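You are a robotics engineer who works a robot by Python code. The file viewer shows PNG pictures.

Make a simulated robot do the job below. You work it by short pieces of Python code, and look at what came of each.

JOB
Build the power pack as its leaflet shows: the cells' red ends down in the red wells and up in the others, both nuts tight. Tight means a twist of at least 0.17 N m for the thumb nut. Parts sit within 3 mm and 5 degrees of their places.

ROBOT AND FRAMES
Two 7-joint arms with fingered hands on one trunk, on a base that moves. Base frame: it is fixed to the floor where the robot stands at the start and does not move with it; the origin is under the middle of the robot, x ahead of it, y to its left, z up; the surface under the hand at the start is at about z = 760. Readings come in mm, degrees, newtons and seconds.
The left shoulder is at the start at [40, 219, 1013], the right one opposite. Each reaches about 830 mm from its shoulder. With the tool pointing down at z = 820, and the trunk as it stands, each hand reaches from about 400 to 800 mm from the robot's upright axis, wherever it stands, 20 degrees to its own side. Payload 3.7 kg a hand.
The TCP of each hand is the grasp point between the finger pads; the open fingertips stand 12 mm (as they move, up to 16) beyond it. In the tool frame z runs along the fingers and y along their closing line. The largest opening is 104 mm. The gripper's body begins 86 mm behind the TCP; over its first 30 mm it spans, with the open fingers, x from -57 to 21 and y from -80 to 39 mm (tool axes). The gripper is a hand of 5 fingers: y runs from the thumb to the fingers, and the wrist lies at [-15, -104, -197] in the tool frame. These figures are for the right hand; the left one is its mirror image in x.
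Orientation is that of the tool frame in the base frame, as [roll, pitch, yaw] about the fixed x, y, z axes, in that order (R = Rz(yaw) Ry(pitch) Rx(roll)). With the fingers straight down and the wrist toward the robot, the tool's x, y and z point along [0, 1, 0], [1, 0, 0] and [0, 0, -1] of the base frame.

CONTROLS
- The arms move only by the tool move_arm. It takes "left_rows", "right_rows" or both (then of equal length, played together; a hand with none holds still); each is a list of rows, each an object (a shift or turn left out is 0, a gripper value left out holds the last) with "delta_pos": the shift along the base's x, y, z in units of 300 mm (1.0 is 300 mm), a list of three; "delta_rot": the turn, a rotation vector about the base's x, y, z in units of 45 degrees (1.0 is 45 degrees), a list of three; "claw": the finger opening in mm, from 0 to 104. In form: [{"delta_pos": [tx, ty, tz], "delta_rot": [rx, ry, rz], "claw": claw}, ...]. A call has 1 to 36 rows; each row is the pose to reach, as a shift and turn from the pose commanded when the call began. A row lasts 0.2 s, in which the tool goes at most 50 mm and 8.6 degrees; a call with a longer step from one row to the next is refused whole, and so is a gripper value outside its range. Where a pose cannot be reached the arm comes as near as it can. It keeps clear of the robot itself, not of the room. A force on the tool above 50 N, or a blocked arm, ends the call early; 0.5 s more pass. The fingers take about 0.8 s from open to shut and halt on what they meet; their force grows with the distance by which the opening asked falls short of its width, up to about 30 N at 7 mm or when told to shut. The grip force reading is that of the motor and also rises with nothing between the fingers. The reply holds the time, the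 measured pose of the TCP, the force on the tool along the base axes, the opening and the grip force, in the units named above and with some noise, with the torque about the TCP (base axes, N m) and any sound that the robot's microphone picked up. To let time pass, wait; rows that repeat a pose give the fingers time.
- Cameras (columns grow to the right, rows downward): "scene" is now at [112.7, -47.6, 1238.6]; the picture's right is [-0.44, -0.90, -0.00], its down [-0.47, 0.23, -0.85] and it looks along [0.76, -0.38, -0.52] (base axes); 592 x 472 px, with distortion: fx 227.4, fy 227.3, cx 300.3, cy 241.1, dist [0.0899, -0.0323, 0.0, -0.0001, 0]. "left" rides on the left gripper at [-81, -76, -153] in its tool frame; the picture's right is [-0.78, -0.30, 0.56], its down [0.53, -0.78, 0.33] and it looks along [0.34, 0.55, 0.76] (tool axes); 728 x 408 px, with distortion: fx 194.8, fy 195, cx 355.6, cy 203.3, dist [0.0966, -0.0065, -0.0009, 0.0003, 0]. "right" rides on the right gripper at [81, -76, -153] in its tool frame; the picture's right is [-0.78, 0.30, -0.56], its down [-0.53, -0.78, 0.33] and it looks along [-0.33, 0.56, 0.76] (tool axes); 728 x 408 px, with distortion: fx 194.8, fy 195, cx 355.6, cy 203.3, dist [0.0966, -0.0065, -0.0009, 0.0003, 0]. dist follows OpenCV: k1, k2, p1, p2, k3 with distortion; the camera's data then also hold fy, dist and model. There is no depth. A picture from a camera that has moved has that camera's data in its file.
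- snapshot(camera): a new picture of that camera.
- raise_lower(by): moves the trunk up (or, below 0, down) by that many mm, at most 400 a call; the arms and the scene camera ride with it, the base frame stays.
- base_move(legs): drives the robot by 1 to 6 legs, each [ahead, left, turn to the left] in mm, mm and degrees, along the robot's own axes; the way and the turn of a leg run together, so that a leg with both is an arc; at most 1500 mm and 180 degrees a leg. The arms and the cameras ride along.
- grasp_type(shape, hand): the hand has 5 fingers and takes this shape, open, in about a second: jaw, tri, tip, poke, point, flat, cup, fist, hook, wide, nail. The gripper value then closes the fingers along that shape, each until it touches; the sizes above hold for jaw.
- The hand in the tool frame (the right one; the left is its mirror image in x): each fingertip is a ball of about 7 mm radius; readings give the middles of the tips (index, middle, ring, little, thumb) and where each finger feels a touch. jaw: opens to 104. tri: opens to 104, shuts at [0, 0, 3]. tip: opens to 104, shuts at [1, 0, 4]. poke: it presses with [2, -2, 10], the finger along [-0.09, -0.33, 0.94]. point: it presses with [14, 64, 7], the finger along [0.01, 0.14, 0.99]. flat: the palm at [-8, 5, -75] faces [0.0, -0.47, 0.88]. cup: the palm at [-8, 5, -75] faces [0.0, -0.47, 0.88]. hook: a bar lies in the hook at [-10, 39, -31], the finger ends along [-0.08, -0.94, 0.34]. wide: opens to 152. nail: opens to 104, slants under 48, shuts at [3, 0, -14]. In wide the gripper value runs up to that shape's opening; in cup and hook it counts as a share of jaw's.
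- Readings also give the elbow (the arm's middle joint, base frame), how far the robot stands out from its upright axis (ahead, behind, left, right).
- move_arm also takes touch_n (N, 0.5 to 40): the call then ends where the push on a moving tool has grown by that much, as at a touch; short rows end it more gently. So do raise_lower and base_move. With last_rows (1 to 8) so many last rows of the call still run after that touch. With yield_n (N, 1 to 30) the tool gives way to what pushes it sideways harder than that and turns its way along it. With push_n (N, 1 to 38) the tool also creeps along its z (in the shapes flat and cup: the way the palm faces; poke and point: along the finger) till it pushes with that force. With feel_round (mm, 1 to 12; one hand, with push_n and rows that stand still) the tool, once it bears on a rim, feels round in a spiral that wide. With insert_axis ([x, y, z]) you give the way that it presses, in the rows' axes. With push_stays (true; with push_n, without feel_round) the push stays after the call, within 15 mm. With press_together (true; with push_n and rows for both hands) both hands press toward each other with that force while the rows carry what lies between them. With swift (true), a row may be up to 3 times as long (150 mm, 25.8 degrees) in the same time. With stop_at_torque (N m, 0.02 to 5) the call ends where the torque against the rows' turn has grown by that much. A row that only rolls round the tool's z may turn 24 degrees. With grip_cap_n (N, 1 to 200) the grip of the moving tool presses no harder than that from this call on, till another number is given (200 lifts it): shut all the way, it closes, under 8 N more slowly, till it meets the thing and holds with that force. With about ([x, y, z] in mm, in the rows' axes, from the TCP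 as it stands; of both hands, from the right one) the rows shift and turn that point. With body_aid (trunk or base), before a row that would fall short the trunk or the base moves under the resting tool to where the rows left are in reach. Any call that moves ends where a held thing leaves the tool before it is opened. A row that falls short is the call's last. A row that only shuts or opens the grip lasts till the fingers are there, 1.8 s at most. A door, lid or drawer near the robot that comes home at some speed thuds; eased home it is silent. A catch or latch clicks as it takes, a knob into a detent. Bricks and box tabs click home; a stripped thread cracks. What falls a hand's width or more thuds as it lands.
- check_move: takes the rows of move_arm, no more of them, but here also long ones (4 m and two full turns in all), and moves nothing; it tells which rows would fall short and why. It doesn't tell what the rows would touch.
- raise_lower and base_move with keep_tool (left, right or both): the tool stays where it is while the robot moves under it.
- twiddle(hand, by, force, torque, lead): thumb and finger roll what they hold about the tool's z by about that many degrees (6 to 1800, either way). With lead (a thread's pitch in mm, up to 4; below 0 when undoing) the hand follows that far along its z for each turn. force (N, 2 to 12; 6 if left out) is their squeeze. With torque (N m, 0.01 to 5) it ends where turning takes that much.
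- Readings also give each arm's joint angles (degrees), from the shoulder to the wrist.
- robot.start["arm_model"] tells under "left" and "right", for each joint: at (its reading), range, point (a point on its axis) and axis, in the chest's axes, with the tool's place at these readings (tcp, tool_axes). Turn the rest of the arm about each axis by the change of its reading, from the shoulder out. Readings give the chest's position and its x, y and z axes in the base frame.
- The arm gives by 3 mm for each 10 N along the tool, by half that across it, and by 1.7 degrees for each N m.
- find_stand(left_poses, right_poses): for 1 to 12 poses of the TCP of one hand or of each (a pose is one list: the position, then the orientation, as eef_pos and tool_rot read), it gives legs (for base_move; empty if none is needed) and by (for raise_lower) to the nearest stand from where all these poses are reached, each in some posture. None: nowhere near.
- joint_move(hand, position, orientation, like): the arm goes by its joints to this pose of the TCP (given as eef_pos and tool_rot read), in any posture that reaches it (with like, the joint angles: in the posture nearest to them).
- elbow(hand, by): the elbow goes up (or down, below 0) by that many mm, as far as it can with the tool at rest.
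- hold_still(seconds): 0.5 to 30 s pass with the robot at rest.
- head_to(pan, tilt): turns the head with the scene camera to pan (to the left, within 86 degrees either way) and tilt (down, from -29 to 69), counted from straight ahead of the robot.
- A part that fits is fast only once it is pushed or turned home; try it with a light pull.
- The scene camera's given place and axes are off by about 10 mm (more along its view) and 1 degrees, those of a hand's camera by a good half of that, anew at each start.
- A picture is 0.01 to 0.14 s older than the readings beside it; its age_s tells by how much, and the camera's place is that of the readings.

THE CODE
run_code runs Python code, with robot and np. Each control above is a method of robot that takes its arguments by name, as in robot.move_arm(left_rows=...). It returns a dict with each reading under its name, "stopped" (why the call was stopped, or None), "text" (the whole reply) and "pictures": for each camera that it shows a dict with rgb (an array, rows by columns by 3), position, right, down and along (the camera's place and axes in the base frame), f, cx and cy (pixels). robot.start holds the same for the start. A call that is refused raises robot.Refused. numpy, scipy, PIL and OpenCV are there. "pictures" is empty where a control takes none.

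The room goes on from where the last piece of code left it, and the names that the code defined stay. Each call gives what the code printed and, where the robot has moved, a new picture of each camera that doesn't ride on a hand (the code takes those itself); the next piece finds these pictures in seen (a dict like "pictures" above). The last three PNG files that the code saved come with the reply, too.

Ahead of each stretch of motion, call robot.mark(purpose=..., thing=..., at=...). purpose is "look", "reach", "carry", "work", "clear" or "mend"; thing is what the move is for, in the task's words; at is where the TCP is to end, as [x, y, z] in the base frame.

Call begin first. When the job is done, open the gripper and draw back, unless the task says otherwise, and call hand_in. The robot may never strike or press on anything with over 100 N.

Request:
begin()

```text
The code runs in /workdir/runs/start0.
time_s: 0.0
left_eef_pos: [460.1, -9.2, 1026.8]
left_tool_rot: [-180.0, 0.0, 90.0]
left_force: [-0.4, -0.3, -1.1]
left_ft_torque: [0.02, -0.02, 0.02]
left_width: 103.4
left_grasp_force: 0.1
left_shape: jaw
left_fingertips: [[-6.4, 58.3, 2.7], [11.4, 59.3, 3.7], [28.3, 60.1, 0.4], [42.6, 57.3, -19.7], [-0.4, -59.5, 2.0]]
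left_joint angles: [107.2, 13.9, -69.7, 96.8, 72.0, -106.7, 76.9]
left_elbow: [337.5, 277.9, 1112.4]
right_eef_pos: [297.5, -380.8, 1088.8]
right_tool_rot: [-180.0, -0.1, 90.0]
right_force: [0.7, 0.4, 0.6]
right_ft_torque: [0.01, 0.0, -0.02]
right_width: 103.7
right_grasp_force: 0.0
right_shape: jaw
right_fingertips: [[6.2, 57.8, 2.5], [-10.5, 59.2, 4.0], [-27.4, 58.9, 0.3], [-43.7, 56.9, -19.8], [-0.4, -59.0, 2.3]]
right_joint angles: [26.1, 102.2, 28.2, 115.7, 108.4, -99.8, 31.3]
right_elbow: [22.9, -529.7, 1088.7]
trunk travel left (down, up): [-250.0, 221.0]
robot x, y, heading: [-1.7, -2.3, 0.1]
stands out: [536.0, 419.0, 340.0, 601.0]
chest position: [0.5, -1.5, 1012.2]
chest axes: [[1.0, 0.0, -0.0005], [0.0, 1.0, 0.0018], [0.0005, -0.0018, 1.0]]
head pan, tilt: [-26.2, 31.6]
at 0 s; pictures: scene
```

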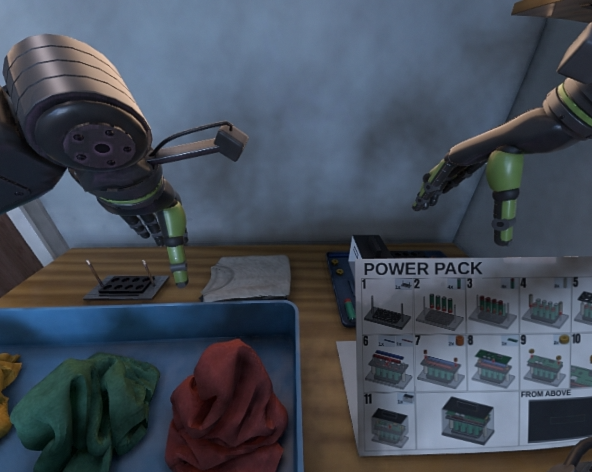

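```python
from PIL import Image
import cv2, json
print(robot.start.keys())
def save(p,name,scale=1,box=None):
    im=Image.fromarray(np.asarray(p['rgb']).astype(np.uint8))
    if box: im=im.crop(box)
    if scale!=1: im=im.resize((int(im.width*scale),int(im.height*scale)),Image.LANCZOS)
    im.save(name)
P={}
for c in ['scene','left','right']:
    r=robot.snapshot(camera=c)
    p=r['pictures'][c]
    P[c]=p
    print(c,{k:v for k,v in p.items() if k!='rgb'})
save(P['scene'],'s.png',2.5)
save(P['left'],'l.png',2)
save(P['right'],'r.png',2)
print(robot.start['arm_model'])
```

```text
dict_keys(['stopped', 'text', 'time_s', 'left_eef_pos', 'left_tool_rot', 'left_force', 'left_ft_torque', 'left_width', 'left_grasp_force', 'left_shape', 'left_fingertips', 'left_joint angles', 'left_elbow', 'right_eef_pos', 'right_tool_rot', 'right_force', 'right_ft_torque', 'right_width', 'right_grasp_force', 'right_shape', 'right_fingertips', 'right_joint angles', 'right_elbow', 'trunk travel left (down, up)', 'robot x, y, heading', 'stands out', 'chest position', 'chest axes', 'head pan, tilt', 'pictures', 'arm_model'])
scene {'position': array([ 112.7,  -47.6, 1238.6]), 'right': array([-0.4422, -0.8969, -0.0014]), 'down': array([-0.4697,  0.233 , -0.8515]), 'along': array([ 0.7641, -0.3759, -0.5243]), 'f': 227.4, 'cx': 300.3, 'cy': 241.1, 'fy': 227.3, 'dist': array([ 0.0899, -0.0323,  0.    , -0.0001,  0.    ]), 'model': 'radial', 'age_s': 0.041}
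left {'position': array([ 385.6,  -92.1, 1179.2]), 'right': array([-0.2964, -0.7758, -0.5572]), 'down': array([-0.7771,  0.535 , -0.3315]), 'along': array([ 0.5552,  0.3347, -0.7614]), 'f': 194.8, 'cx': 355.6, 'cy': 203.3, 'fy': 195.0, 'dist': array([ 0.0966, -0.0065, -0.0009,  0.0003,  0.    ]), 'model': 'radial', 'age_s': 0.04}
right {'position': array([ 220.3, -300.7, 1240.2]), 'right': array([ 0.2967, -0.7765,  0.556 ]), 'down': array([-0.7766, -0.535 , -0.3327]), 'along': array([ 0.5557, -0.3331, -0.7617]), 'f': 194.8, 'cx': 355.6, 'cy': 203.3, 'fy': 195.0, 'dist': array([ 0.0966, -0.0065, -0.0009,  0.0003,  0.    ]), 'model': 'radial', 'age_s': 0.038}
{'left': {'at': [107.21, 13.89, -69.68, 96.83, 71.99, -106.7, 76.9], 'range': [[-66.0, 170.0], [-23.0, 147.0], [-147.0, 147.0], [2.0, 144.0], [-164.0, 164.0], [-115.0, 115.0], [-172.0, 172.0]], 'point': [[39.5, 152.5, 0.3], [39.5, 221.0, 0.2], [127.7, 243.9, 27.5], [335.9, 279.1, 99.3], [354.6, 194.4, 140.0], [354.8, 8.9, 212.2], [388.0, 8.8, 168.3]], 'axis': [[0.0, -1.0, 0.0018], [-0.2963, 0.0018, 0.9551], [-0.9272, -0.2405, -0.2872], [0.3575, -0.3387, -0.8704], [-0.0011, 0.9318, -0.363], [-0.7776, -0.229, -0.5856], [-0.6019, 0.002, 0.7985]], 'slides': [False, False, False, False, False, False, False], 'tcp': [459.3, -6.6, 15.1], 'tool_axes': [[-0.0007, 1.0, -0.003], [1.0, 0.0007, 0.0002], [0.0002, -0.003, -1.0]]}, 'right': {'at': [26.12, 102.17, 28.24, 115.67, 108.38, -99.79, 31.33], 'range': [[-66.0, 170.0], [-23.0, 147.0], [-147.0, 147.0], [2.0, 144.0], [-164.0, 164.0], [-115.0, 115.0], [-172.0, 172.0]], 'point': [[39.5, -148.8, 0.9], [39.5, -217.3, 1.0], [30.7, -310.3, 19.2], [21.8, -525.2, 77.6], [78.6, -493.8, 148.1], [191.9, -391.3, 275.8], [225.0, -391.4, 231.9]], 'axis': [[0.0, -1.0, 0.0018], [-0.8976, -0.0008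, -0.4407], [-0.0929, -0.9772, 0.191], [-0.8042, 0.1867, 0.5642], [0.5693, 0.5144, 0.6413], [0.4154, -0.8531, 0.3156], [0.6023, -0.002, -0.7983]], 'slides': [False, False, False, False, False, False, False], 'tcp': [296.5, -376.8, 78.6], 'tool_axes': [[-0.0004, 1.0, -0.0028], [1.0, 0.0004, 0.0006], [0.0006, -0.0028, -1.0]]}}
at 0 s; pictures: s.png, l.png, r.png
```

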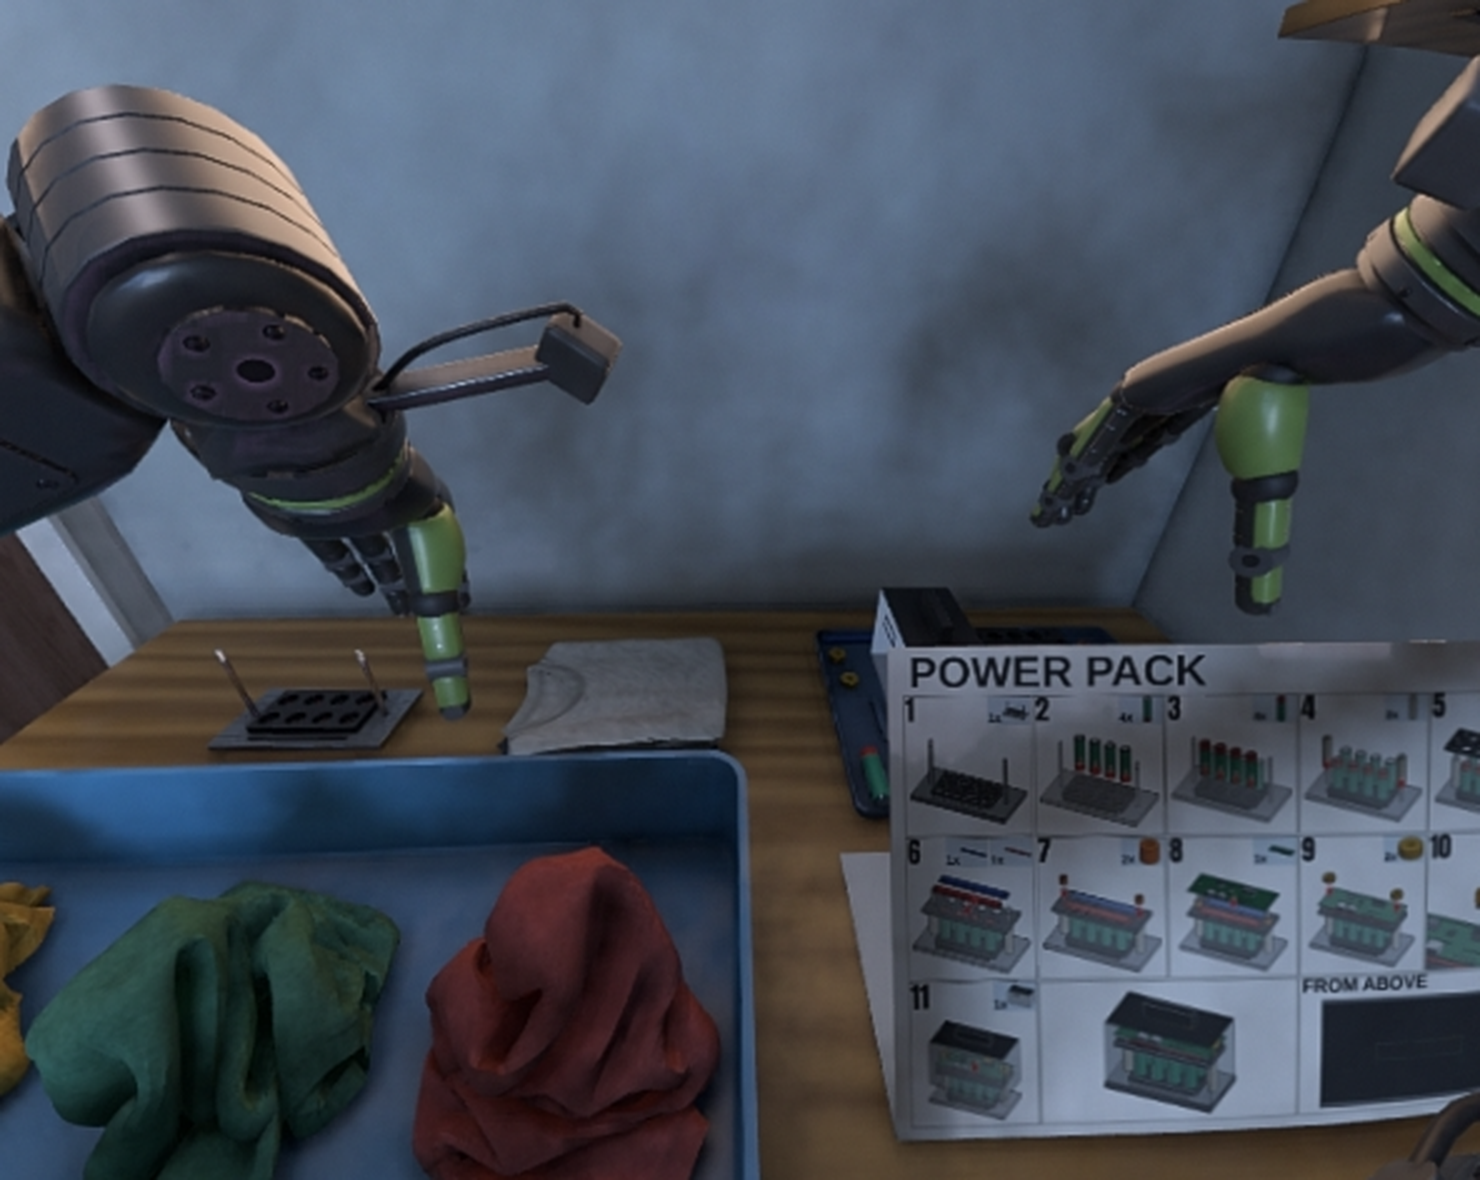

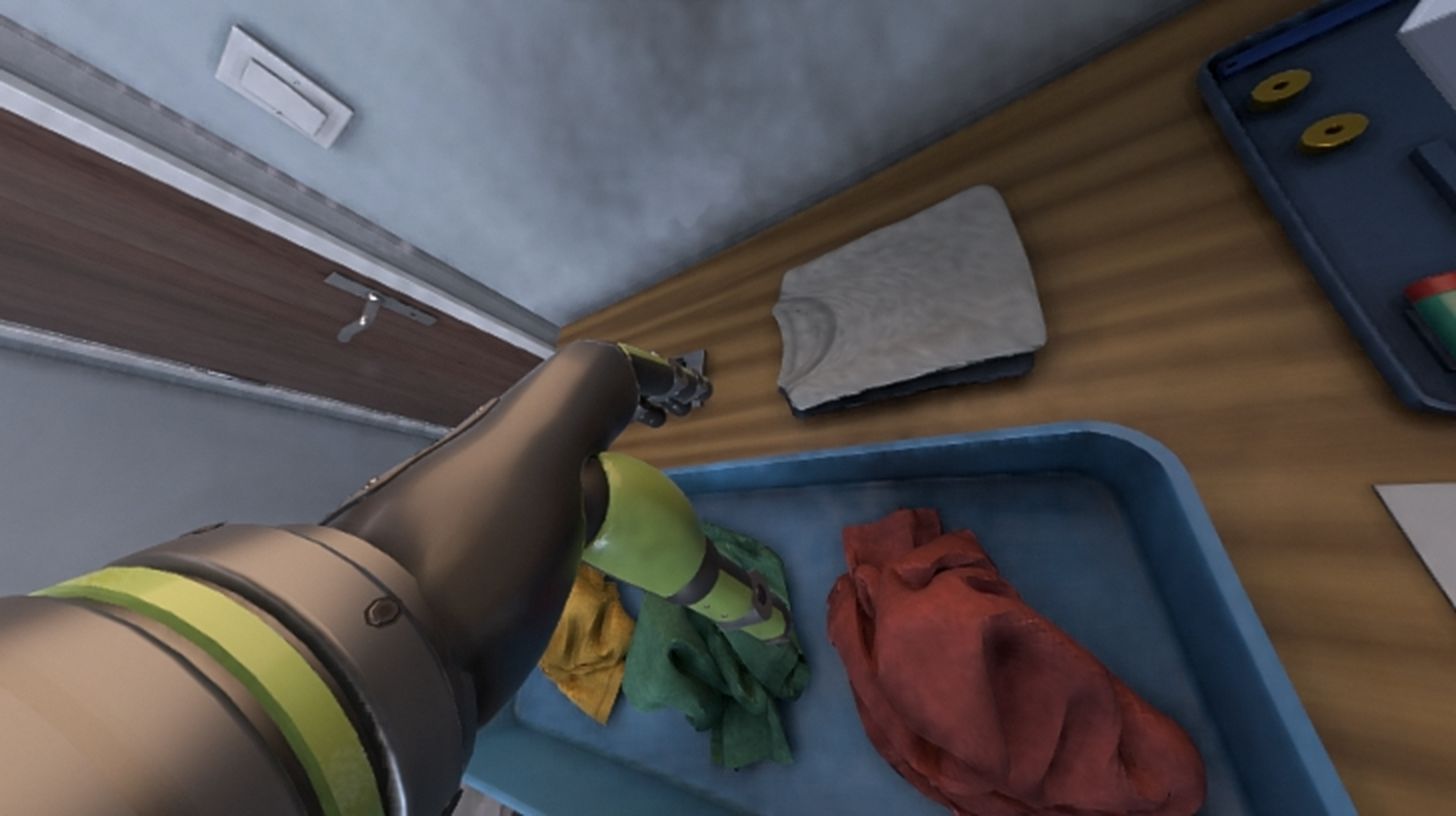

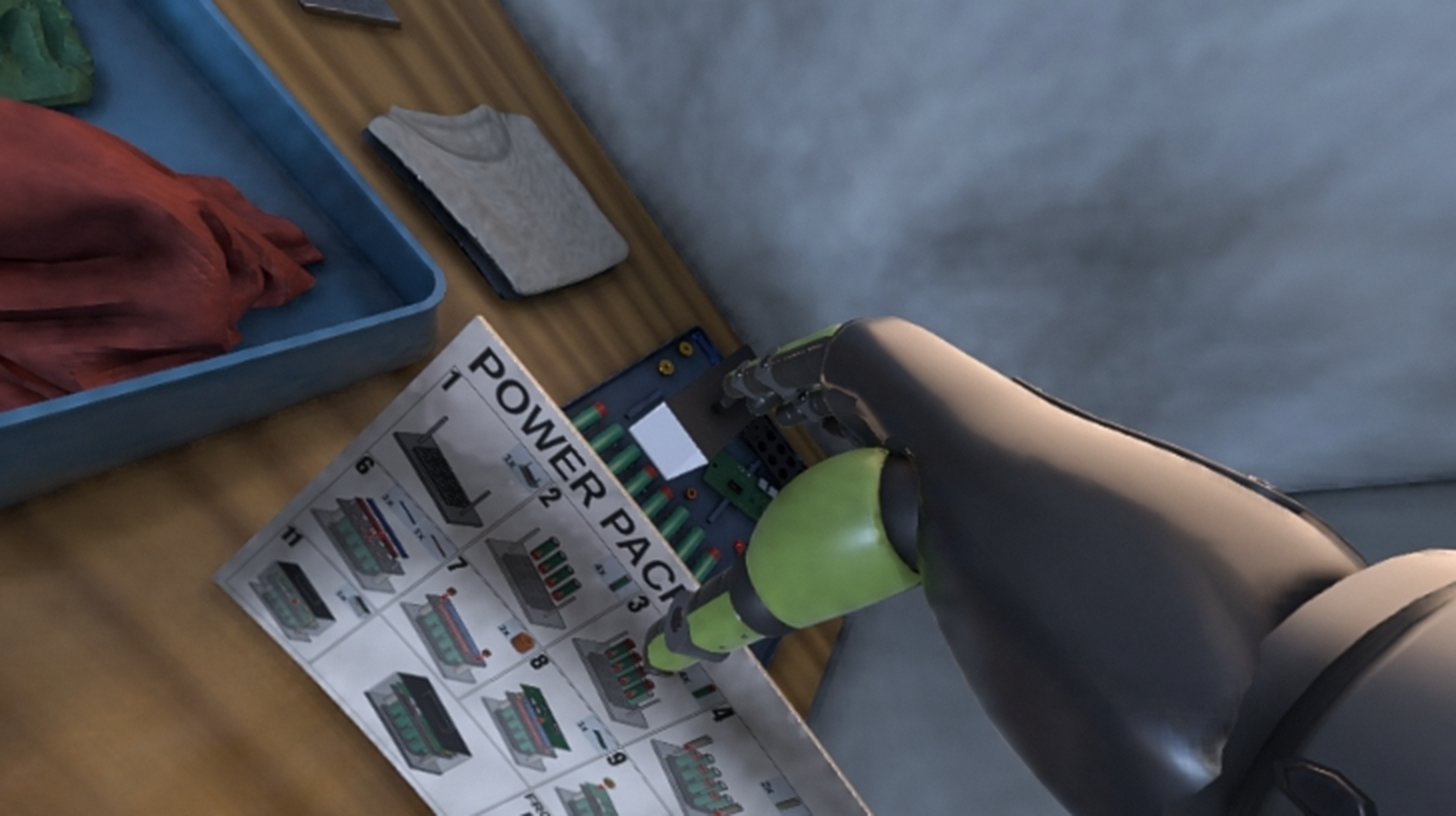

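```python
def K(p): return np.array([[p['f'],0,p['cx']],[0,p.get('fy',p['f']),p['cy']],[0,0,1.]])
def Rc(p): return np.array([p['right'],p['down'],p['along']],float)
def ray(p,u,v):
    xy=cv2.undistortPointsIter(np.array([[[u,v]]],float),K(p),np.array(p['dist'],float),None,None,(cv2.TERM_CRITERIA_COUNT|cv2.TERM_CRITERIA_EPS,100,1e-9))[0,0]
    d=Rc(p).T@np.array([xy[0],xy[1],1.]); return d/np.linalg.norm(d)
def onz(p,u,v,z):
    d=ray(p,u,v); o=np.array(p['position'],float); return o+d*(z-o[2])/d[2]
def proj(p,X):
    X=np.atleast_2d(np.array(X,float)); c=(X-np.array(p['position']))@Rc(p).T
    uv,_=cv2.projectPoints(c,np.zeros(3),np.zeros(3),K(p),np.array(p['dist'],float)); return uv[:,0]
def tri(obs):
    A=np.zeros((3,3));b=np.zeros(3)
    for p,u,v in obs:
        d=ray(p,u,v);M=np.eye(3)-np.outer(d,d);A+=M;b+=M@np.array(p['position'])
    X=np.linalg.solve(A,b)
    return X,[np.round(proj(p,X)[0]-[u,v],1) for p,u,v in obs]
np.set_printoptions(precision=1,suppress=True,linewidth=200)
s=P['scene']
for n,(u,v,z) in dict(tblBL=(178,621,760),tblBR=(1135,607,760),tblL=(0,745,760),baseFL=(208,748,765),baseFR=(385,746,765),baseBR=(421,690,765),trayBL=(817,632,770),trayFL=(860,815,770),trayBR=(1110,630,770),leafBL=(897,1138,760),leafback=(840,853,760),shirtFL=(502,750,770),shirtBR=(722,640,780),binBR=(745,755,860)).items():
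    print(n,onz(s,u/2.5,v/2.5,z))
print(tri([(s,890/2.5,648/2.5),(P['right'],480/2,316/2)]))
print(tri([(s,897/2.5,1138/2.5),(P['right'],214/2,578/2)]))
print(tri([(s,738/2.5,760/2.5),(P['right'],442/2,285/2),(P['left'],1150/2,435/2)]))
print(tri([(s,837/2.5,654/2.5),(P['right'],685/2,348/2),(P['left'],1281/2,86/2)]))
print(tri([(s,849/2.5,679/2.5),(P['right'],666/2,367/2),(P['left'],1334/2,130/2)]))
save(s,'a.png',6,(350,250,592,460))
save(P['right'],'b.png',4,(100,150,450,408))
save(s,'c.png',10,(70,245,190,315))
```

```text
tblBL [1134.6  377.4  760. ]
tblBR [ 537.1 -913.5  760. ]
tblL [908.9 478.3 760. ]
baseFL [794.8 272.3 765. ]
baseFR [711.8 107.2 765. ]
baseBR [799.4  72.8 765. ]
trayBL [ 680.5 -433.8  770. ]
trayFL [ 396.4 -304.8  770. ]
trayBR [ 503.2 -807.3  770. ]
leafBL [ 200.5 -191.5  760. ]
leafback [ 376.7 -269.2  760. ]
shirtFL [641.1  -4.6 770. ]
shirtBR [ 710.2 -296.9  780. ]
binBR [ 437.1 -201.3  860. ]
(array([ 335.9, -252.8, 1028. ]), [array([-1. , -1.1]), array([-0.5,  2.1])])
(array([ 196.8, -192.6,  761.4]), [array([2.2, 2.1]), array([ 1.2, -2.9])])
(array([ 426.7, -185.7,  876.8]), [array([-1.8, -1.9]), array([1.7, 2.4]), array([1.1, 3.2])])
(array([ 627.3, -428.5,  770.3]), [array([-1.1, -0.6]), array([0.2, 0.8]), array([1.5, 0.4])])
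(array([ 577.7, -415.3,  767.1]), [array([-0.8, -0.5]), array([0.4, 0.5]), array([1.1, 0.9])])
at 0 s; pictures: a.png, b.png, c.png
```

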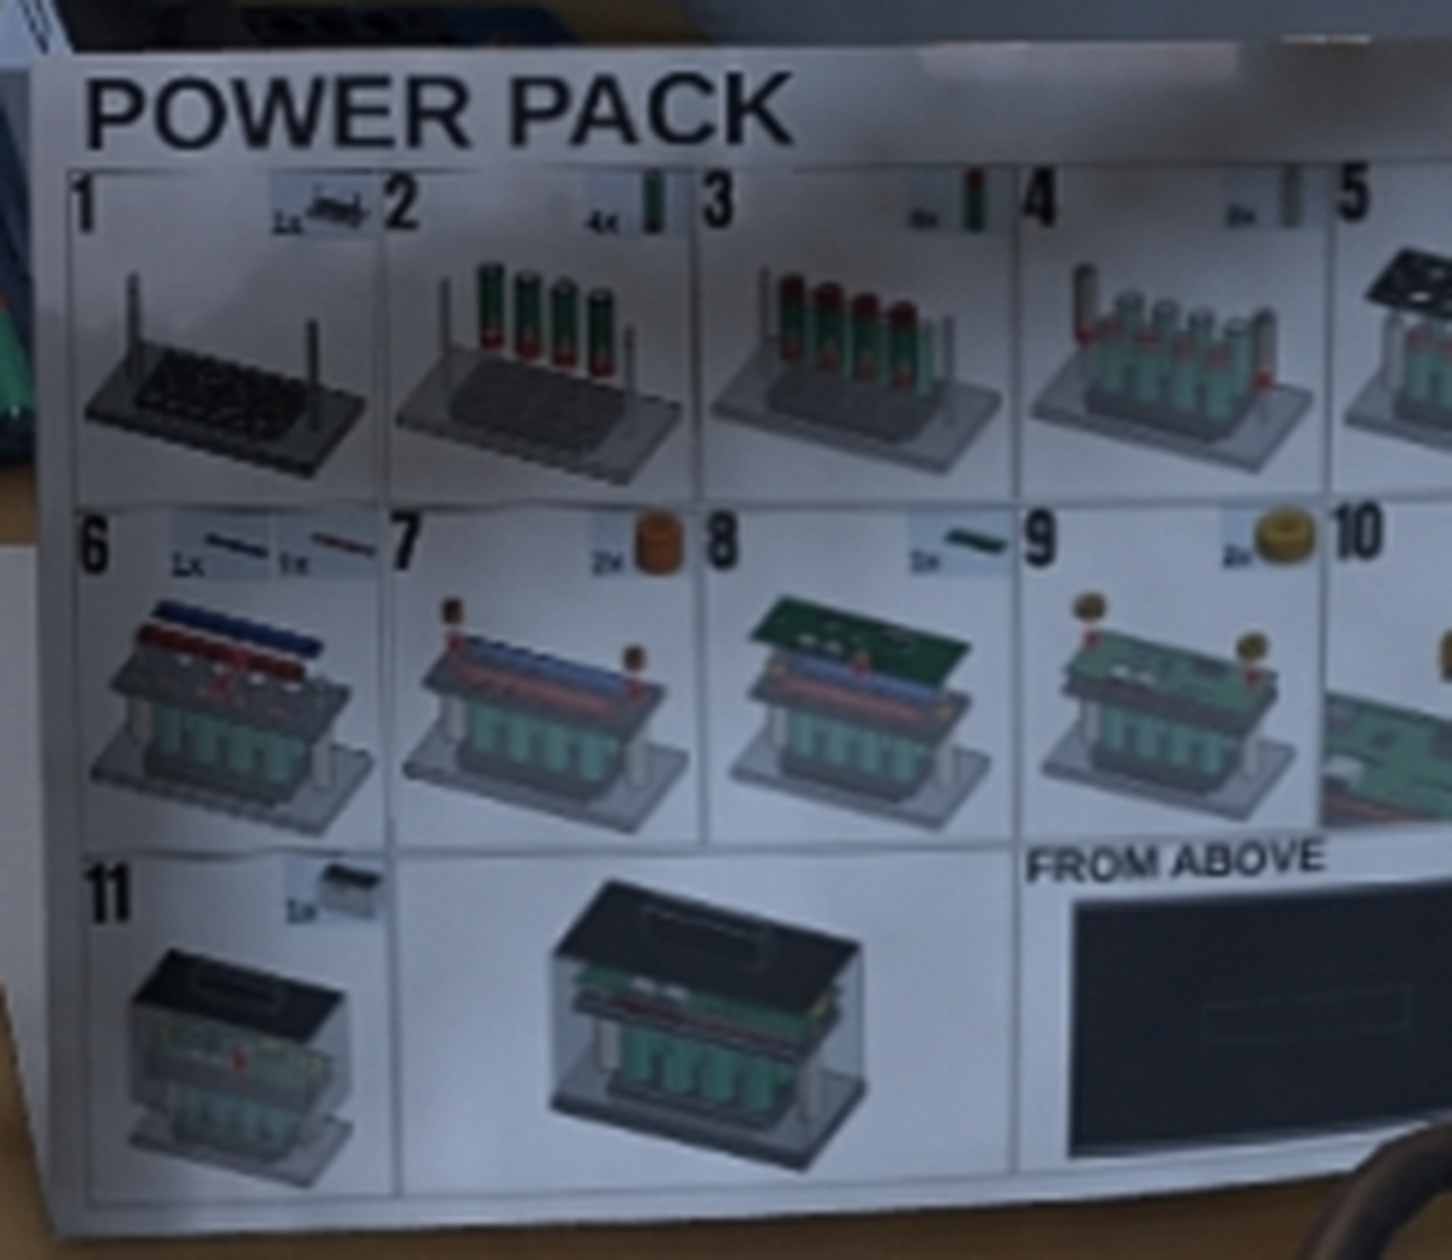

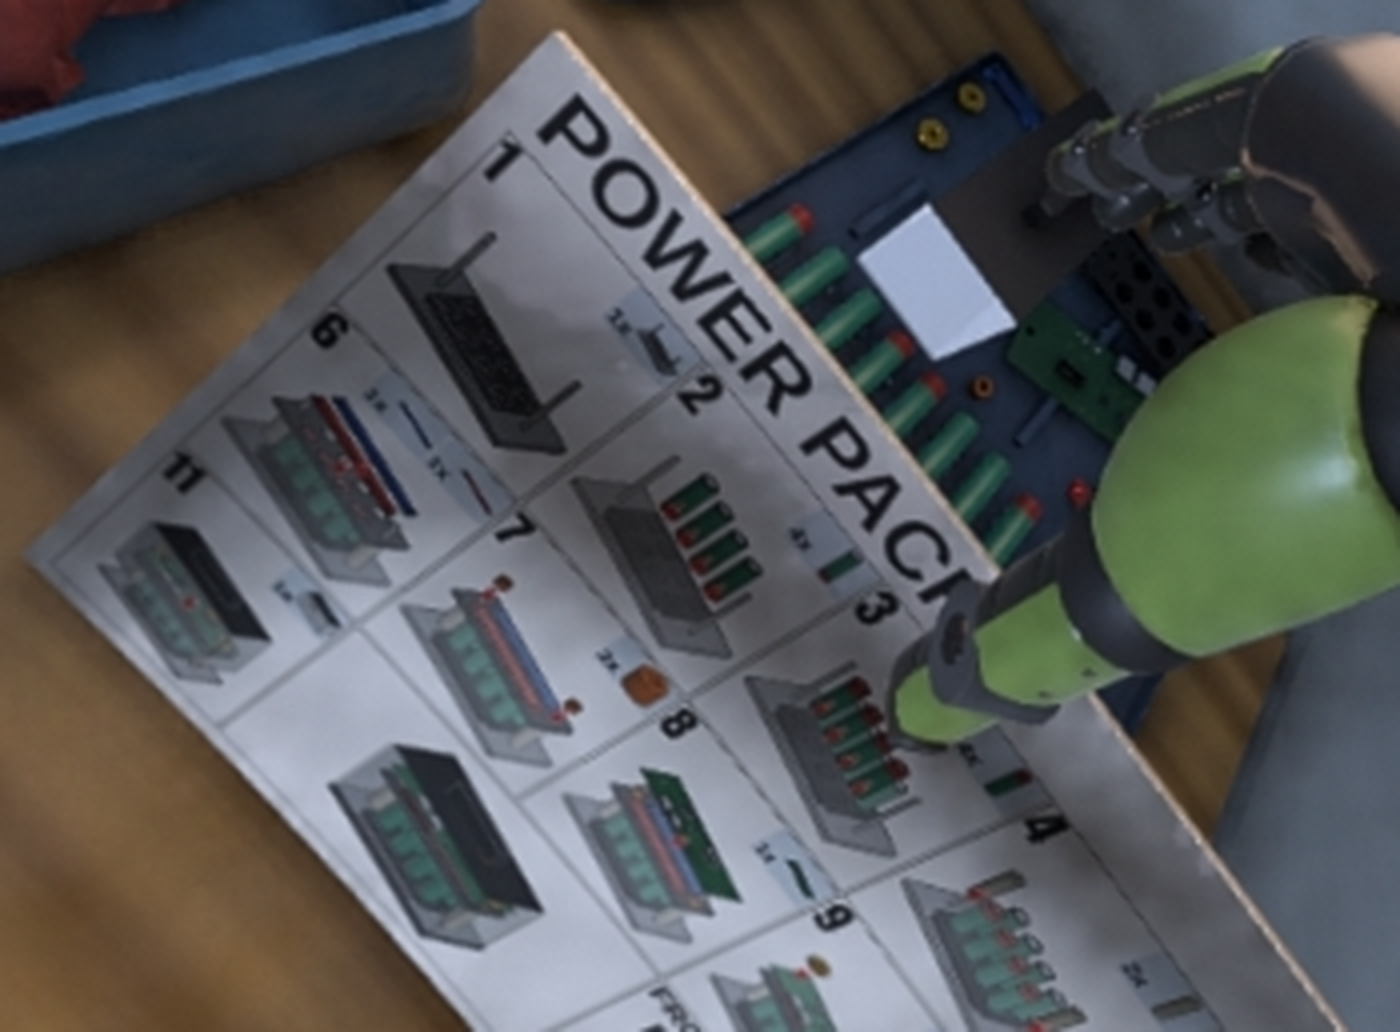

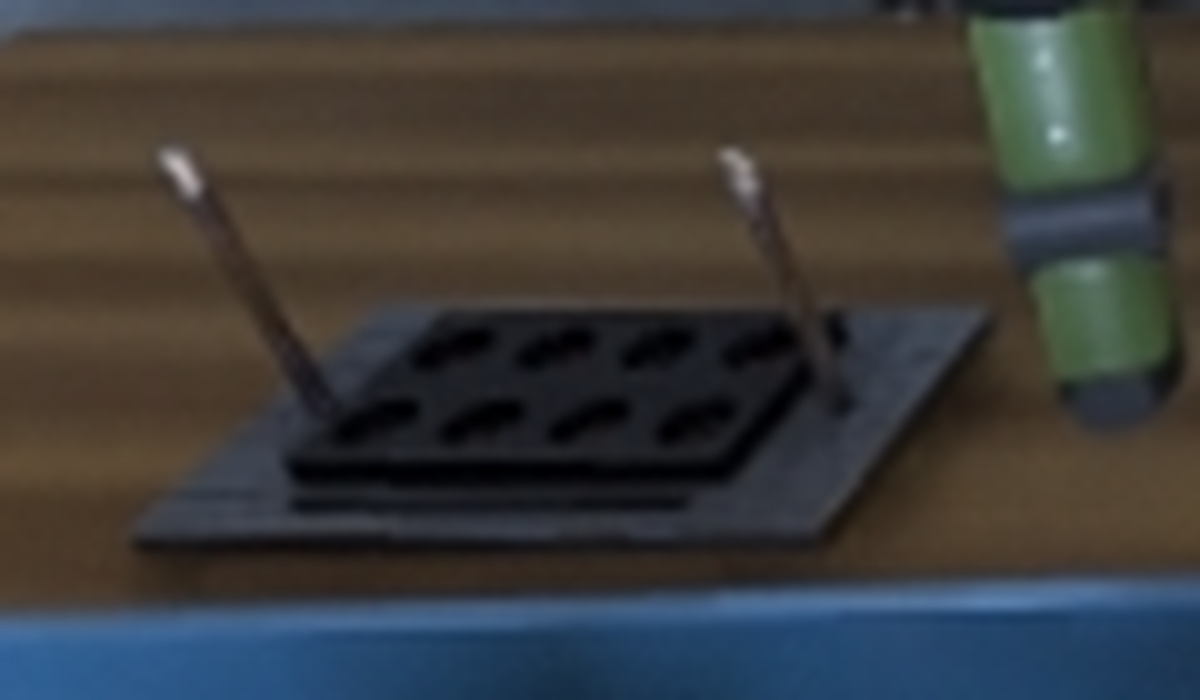

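```python
robot.mark(purpose="look",thing="leaflet",at=[297.5,-380.8,1088.8])
r=robot.head_to(pan=-62,tilt=48)
print(r['text'])
s2=r['pictures']['scene'] if r['pictures'] else robot.snapshot(camera='scene')['pictures']['scene']
save(s2,'s.png',2.5)
```

```text
time_s: 1.4
left_eef_pos: [460.1, -8.9, 1027.1]
left_tool_rot: [-179.9, -0.1, 90.0]
left_force: [1.0, 1.4, -0.5]
left_ft_torque: [-0.04, 0.0, 0.02]
left_width: 103.4
left_grasp_force: 0.1
left_shape: jaw
left_fingertips: [[-6.4, 58.3, 2.7], [11.4, 59.3, 3.7], [28.3, 60.1, 0.4], [42.6, 57.3, -19.7], [-0.4, -59.5, 2.0]]
left_joint angles: [107.2, 13.9, -69.7, 96.8, 72.0, -106.7, 76.8]
left_elbow: [337.5, 277.9, 1112.4]
right_eef_pos: [297.5, -380.6, 1088.7]
right_tool_rot: [-180.0, -0.2, 90.0]
right_force: [0.0, -0.7, -0.7]
right_ft_torque: [0.02, 0.0, -0.02]
right_width: 103.7
right_grasp_force: 0.1
right_shape: jaw
right_fingertips: [[6.2, 57.8, 2.5], [-10.5, 59.2, 4.0], [-27.4, 58.9, 0.3], [-43.7, 56.9, -19.8], [-0.4, -59.0, 2.3]]
right_joint angles: [26.1, 102.2, 28.2, 115.7, 108.4, -99.8, 31.4]
right_elbow: [22.9, -529.7, 1088.7]
trunk travel left (down, up): [-250.0, 221.0]
robot x, y, heading: [-1.7, -2.3, 0.1]
stands out: [536.0, 419.0, 340.0, 601.0]
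chest position: [0.5, -1.5, 1012.2]
chest axes: [[1.0, 0.0, -0.0005], [0.0, 1.0, 0.0019], [0.0005, -0.0019, 1.0]]
head pan, tilt: [-62.0, 48.0]
at 1 s; pictures: scene, s.png
```

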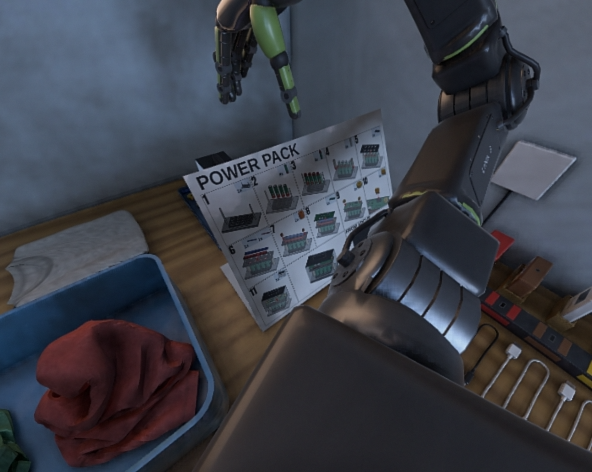

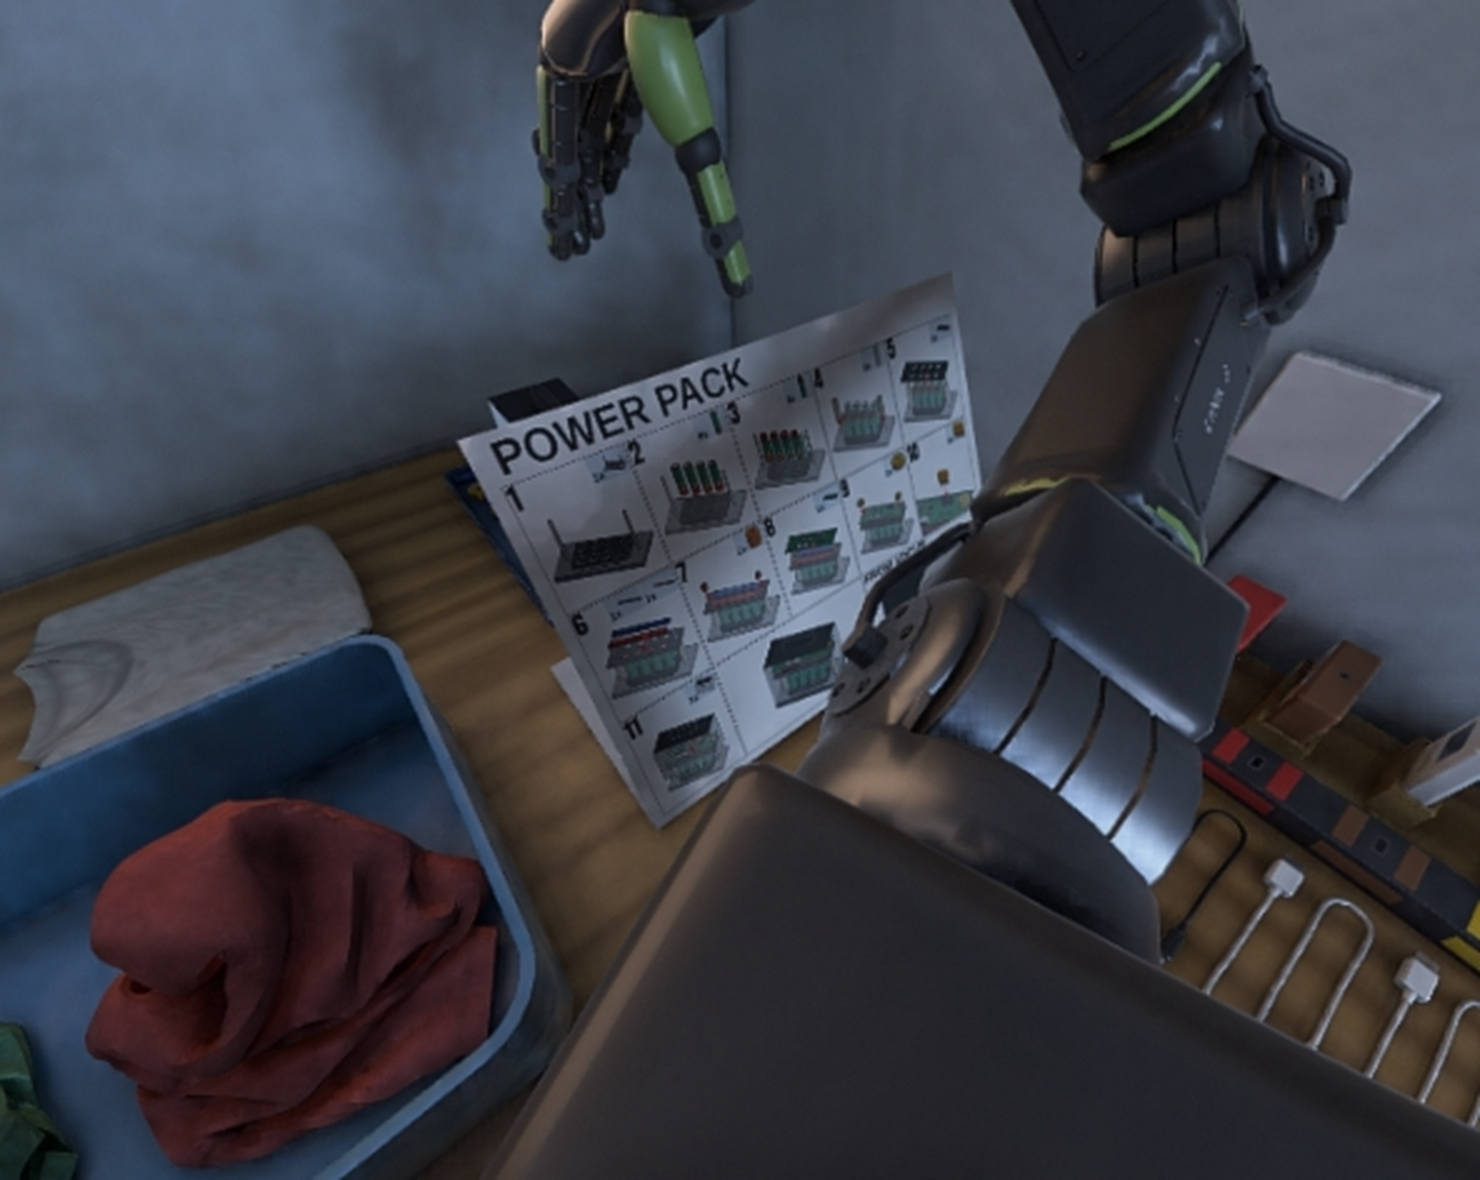

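```python
def snap(c,n=1):
    ps=[robot.snapshot(camera=c)['pictures'][c] for i in range(n)]
    p=dict(ps[-1]); p['rgb']=np.mean([np.asarray(q['rgb'],float) for q in ps],0); return p
def gam(a,g=1.0,gain=1.0): return np.clip(255*(np.clip(a*gain,0,255)/255.)**g,0,255)
def rect(p,O,ex,ey,W,H,mmpp,g=1,gain=1):
    xs=np.arange(0,W,mmpp);ys=np.arange(0,H,mmpp);X,Y=np.meshgrid(xs,ys)
    pts=np.array(O)+X.reshape(-1,1)*np.array(ex)+Y.reshape(-1,1)*np.array(ey)
    c=(pts-np.array(p['position']))@Rc(p).T
    x=c[:,0]/c[:,2];y=c[:,1]/c[:,2];r2=x*x+y*y;k1,k2,p1,p2,k3=p['dist']
    f=1+k1*r2+k2*r2*r2+k3*r2**3
    xd=x*f+2*p1*x*y+p2*(r2+2*x*x);yd=y*f+p1*(r2+2*y*y)+2*p2*x*y
    u=xd*p['f']+p['cx'];v=yd*p['fy']+p['cy'];bad=(c[:,2]<1)|(r2>(2.6 if k2<-0.02 else 6));u[bad]=-10
    im=cv2.remap(np.asarray(p['rgb'],np.float32),u.reshape(X.shape).astype(np.float32),v.reshape(X.shape).astype(np.float32),cv2.INTER_CUBIC)
    return gam(im,g,gain).astype(np.uint8)
s2=snap('scene',8)
r0=snap('right',8); l0=snap('left',8)
TL=tri([(s,890/2.5,648/2.5),(P['right'],480/2,316/2),(s2,457/2.5,440/2.5)]);print(TL)
BL=onz(s2,657/2.5,827/2.5,760);print(BL)
TR=onz(s2,952/2.5,271/2.5,1028);print(TR, onz(s2,457/2.5,440/2.5,1028))
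A=onz(s2,457/2.5,440/2.5,1028)
ex=(TR-A)/np.linalg.norm(TR-A);ey=(BL-A)/np.linalg.norm(BL-A);print(ex*100,ey*100,np.linalg.norm(TR-A),np.linalg.norm(BL-A))
Image.fromarray(rect(s2,A,ex,ey,440,320,0.3,0.8,1.2)).save('a.png')
Image.fromarray(rect(r0,A,ex,ey,440,320,0.3,0.8,1.2)).save('b.png')
save({'rgb':gam(s2['rgb'],0.8,1.2)},'c.png',12,(320,110,400,225))
```

```text
(array([ 335.4, -252.6, 1030.3]), [array([-0.7, -2.1]), array([-0.8,  1.2]), array([1. , 1.4])])
[ 206.6 -196.4  760. ]
[ 165.8 -639.  1028. ] [ 342.6 -256.6 1028. ]
[-42.  -90.8   0. ] [-44.4  19.7 -87.4] 421.2905900287931 306.5251342208767
at 1 s; pictures: a.png, b.png, c.png
```

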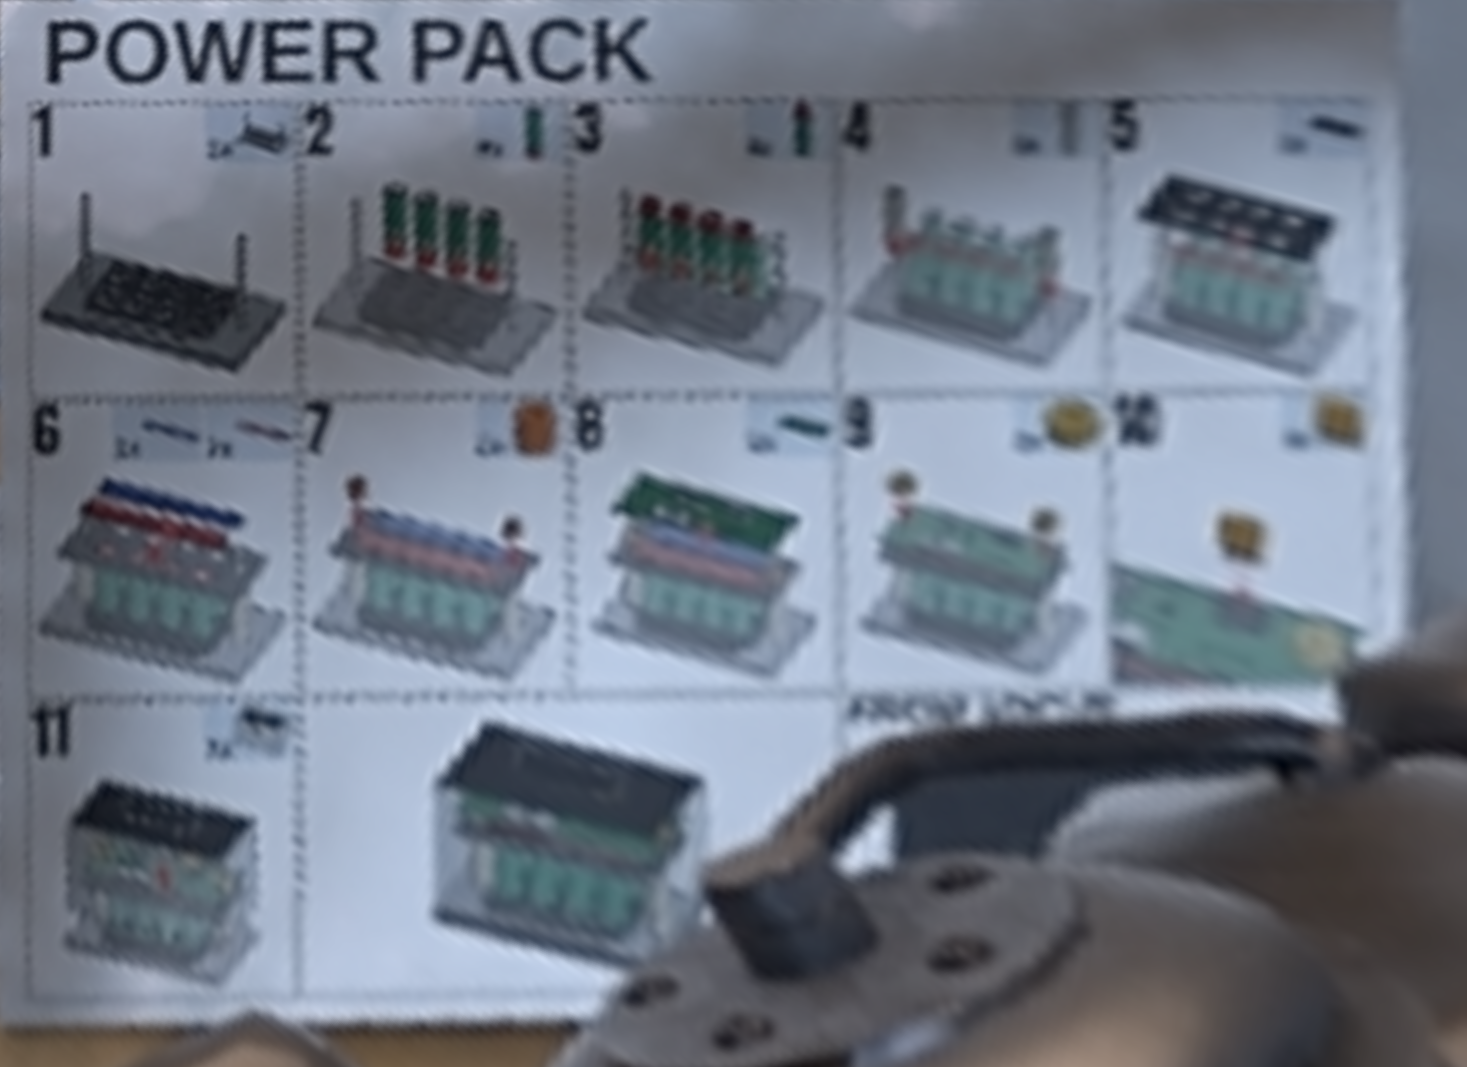

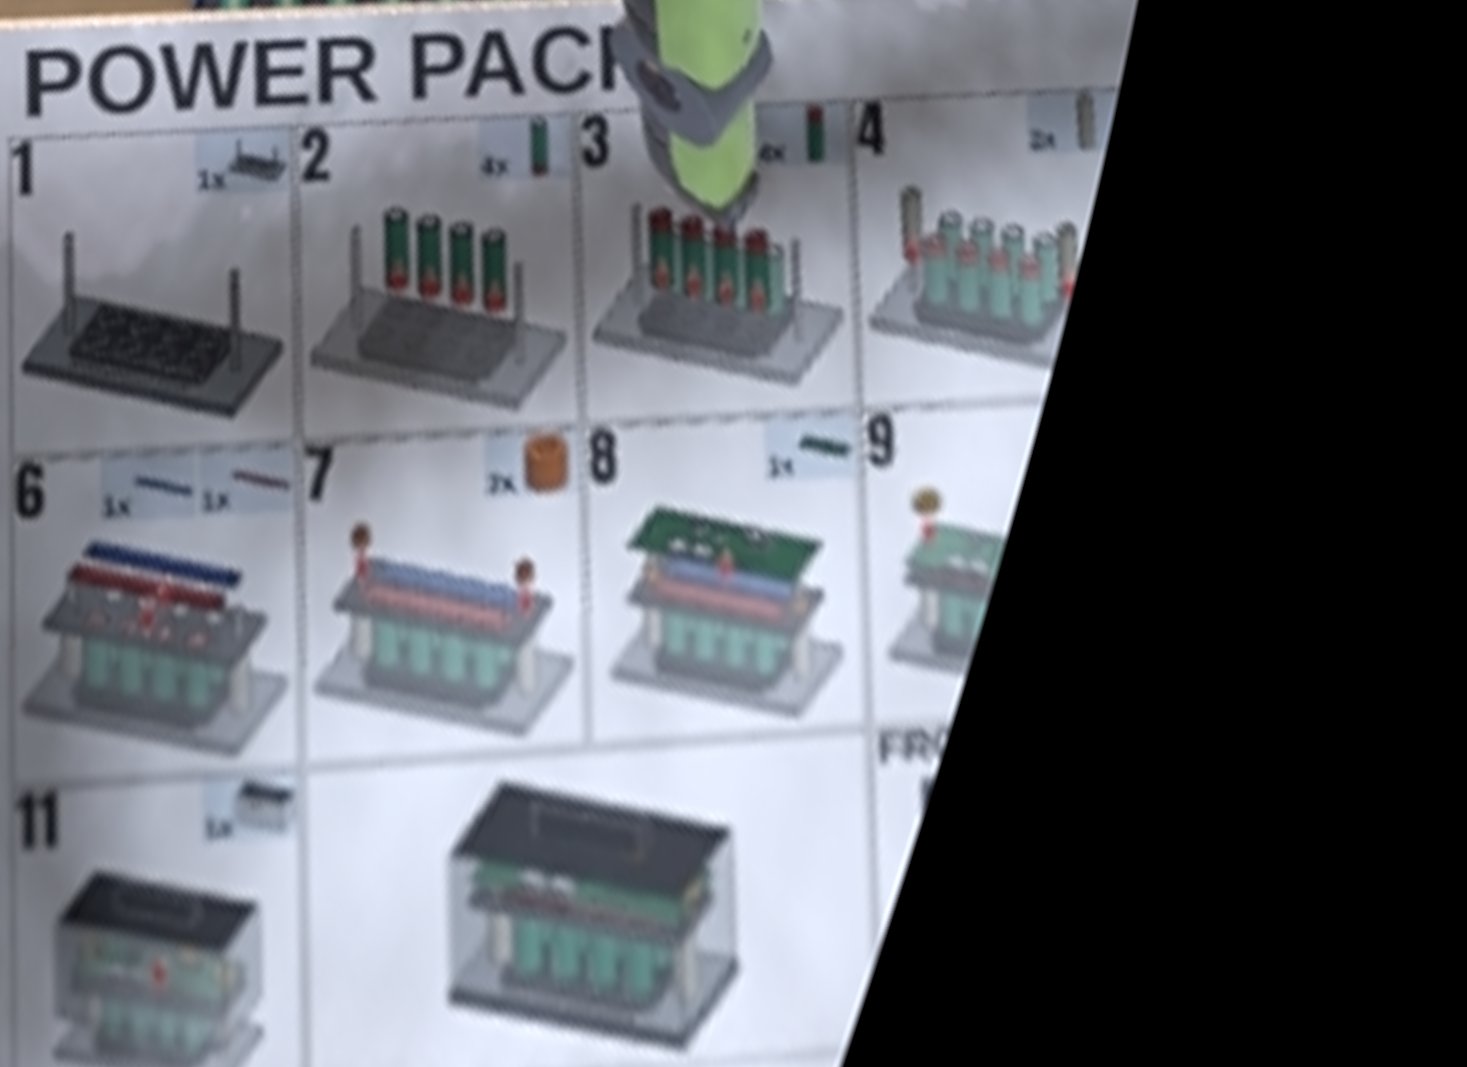

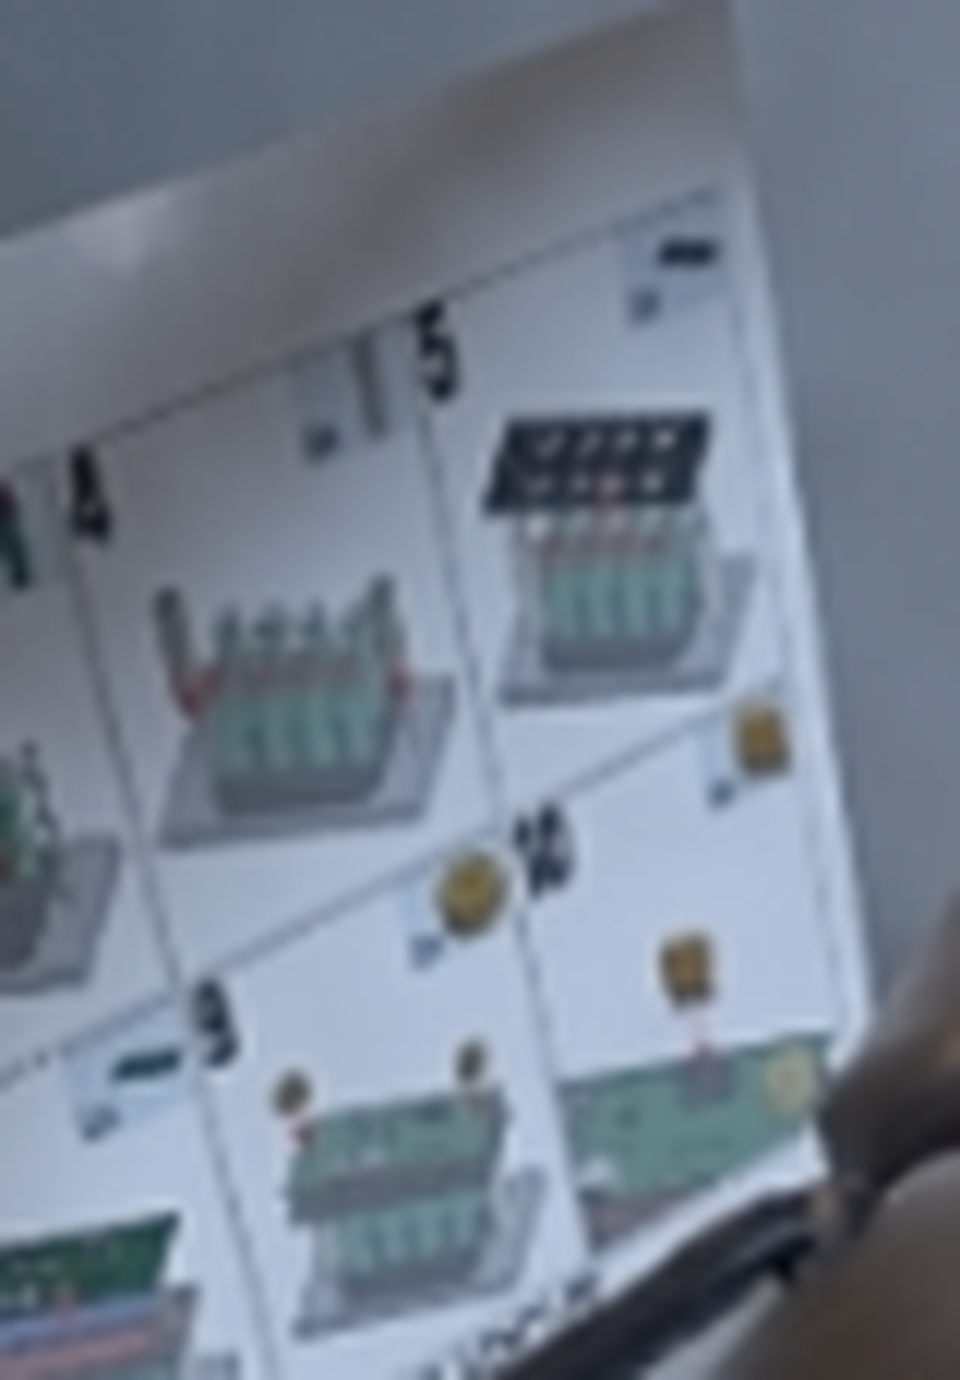

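```python
robot.mark(purpose="look",thing="base and room to drive",at=[460,-9,1027])
r=robot.head_to(pan=35,tilt=55)
s3=snap('scene',4)
save({'rgb':gam(s3['rgb'],0.8,1.1)},'s.png',2.5)
TH=np.radians(-24.8)
U=np.array([np.cos(TH),np.sin(TH),0]);V=np.array([-np.sin(TH),np.cos(TH),0]);Z=np.array([0,0,1.])
def T2B(u,v,z): return U*u+V*v+Z*z
def B2T(X): X=np.array(X); return np.array([X@U,X@V,X[2]])
def top(p,u0,u1,v0,v1,z,mmpp,g=0.8,gain=1.1,grid=100):
    im=rect(p,T2B(u1,v1,z),-V,-U,v1-v0,u1-u0,mmpp,g,gain).copy()
    if grid:
        for v in np.arange(np.ceil(v0/grid)*grid,v1,grid):
            x=int(round((v1-v)/mmpp));cv2.line(im,(x,0),(x,12),(255,255,0),1);cv2.putText(im,str(int(v)),(x+2,24),0,0.4,(255,255,0),1)
        for u in np.arange(np.ceil(u0/grid)*grid,u1,grid):
            y=int(round((u1-u)/mmpp));cv2.line(im,(0,y),(12,y),(255,255,0),1);cv2.putText(im,str(int(u)),(14,y+4),0,0.4,(255,255,0),1)
        for v in np.arange(np.ceil(v0/grid)*grid,v1,grid):
            for u in np.arange(np.ceil(u0/grid)*grid,u1,grid):
                cv2.circle(im,(int(round((v1-v)/mmpp)),int(round((u1-u)/mmpp))),1,(255,255,0),-1)
    return im
Image.fromarray(top(s3,-600,1000,-1000,1200,760,1.6)).save('a.png')
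Image.fromarray(top(s2,-600,1000,-1200,1000,760,1.6)).save('b.png')
```

```text
code4:14: RuntimeWarning: overflow encountered in cast
  im=cv2.remap(np.asarray(p['rgb'],np.float32),u.reshape(X.shape).astype(np.float32),v.reshape(X.shape).astype(np.float32),cv2.INTER_CUBIC)
at 4 s; pictures: scene, s.png, a.png, b.png
```

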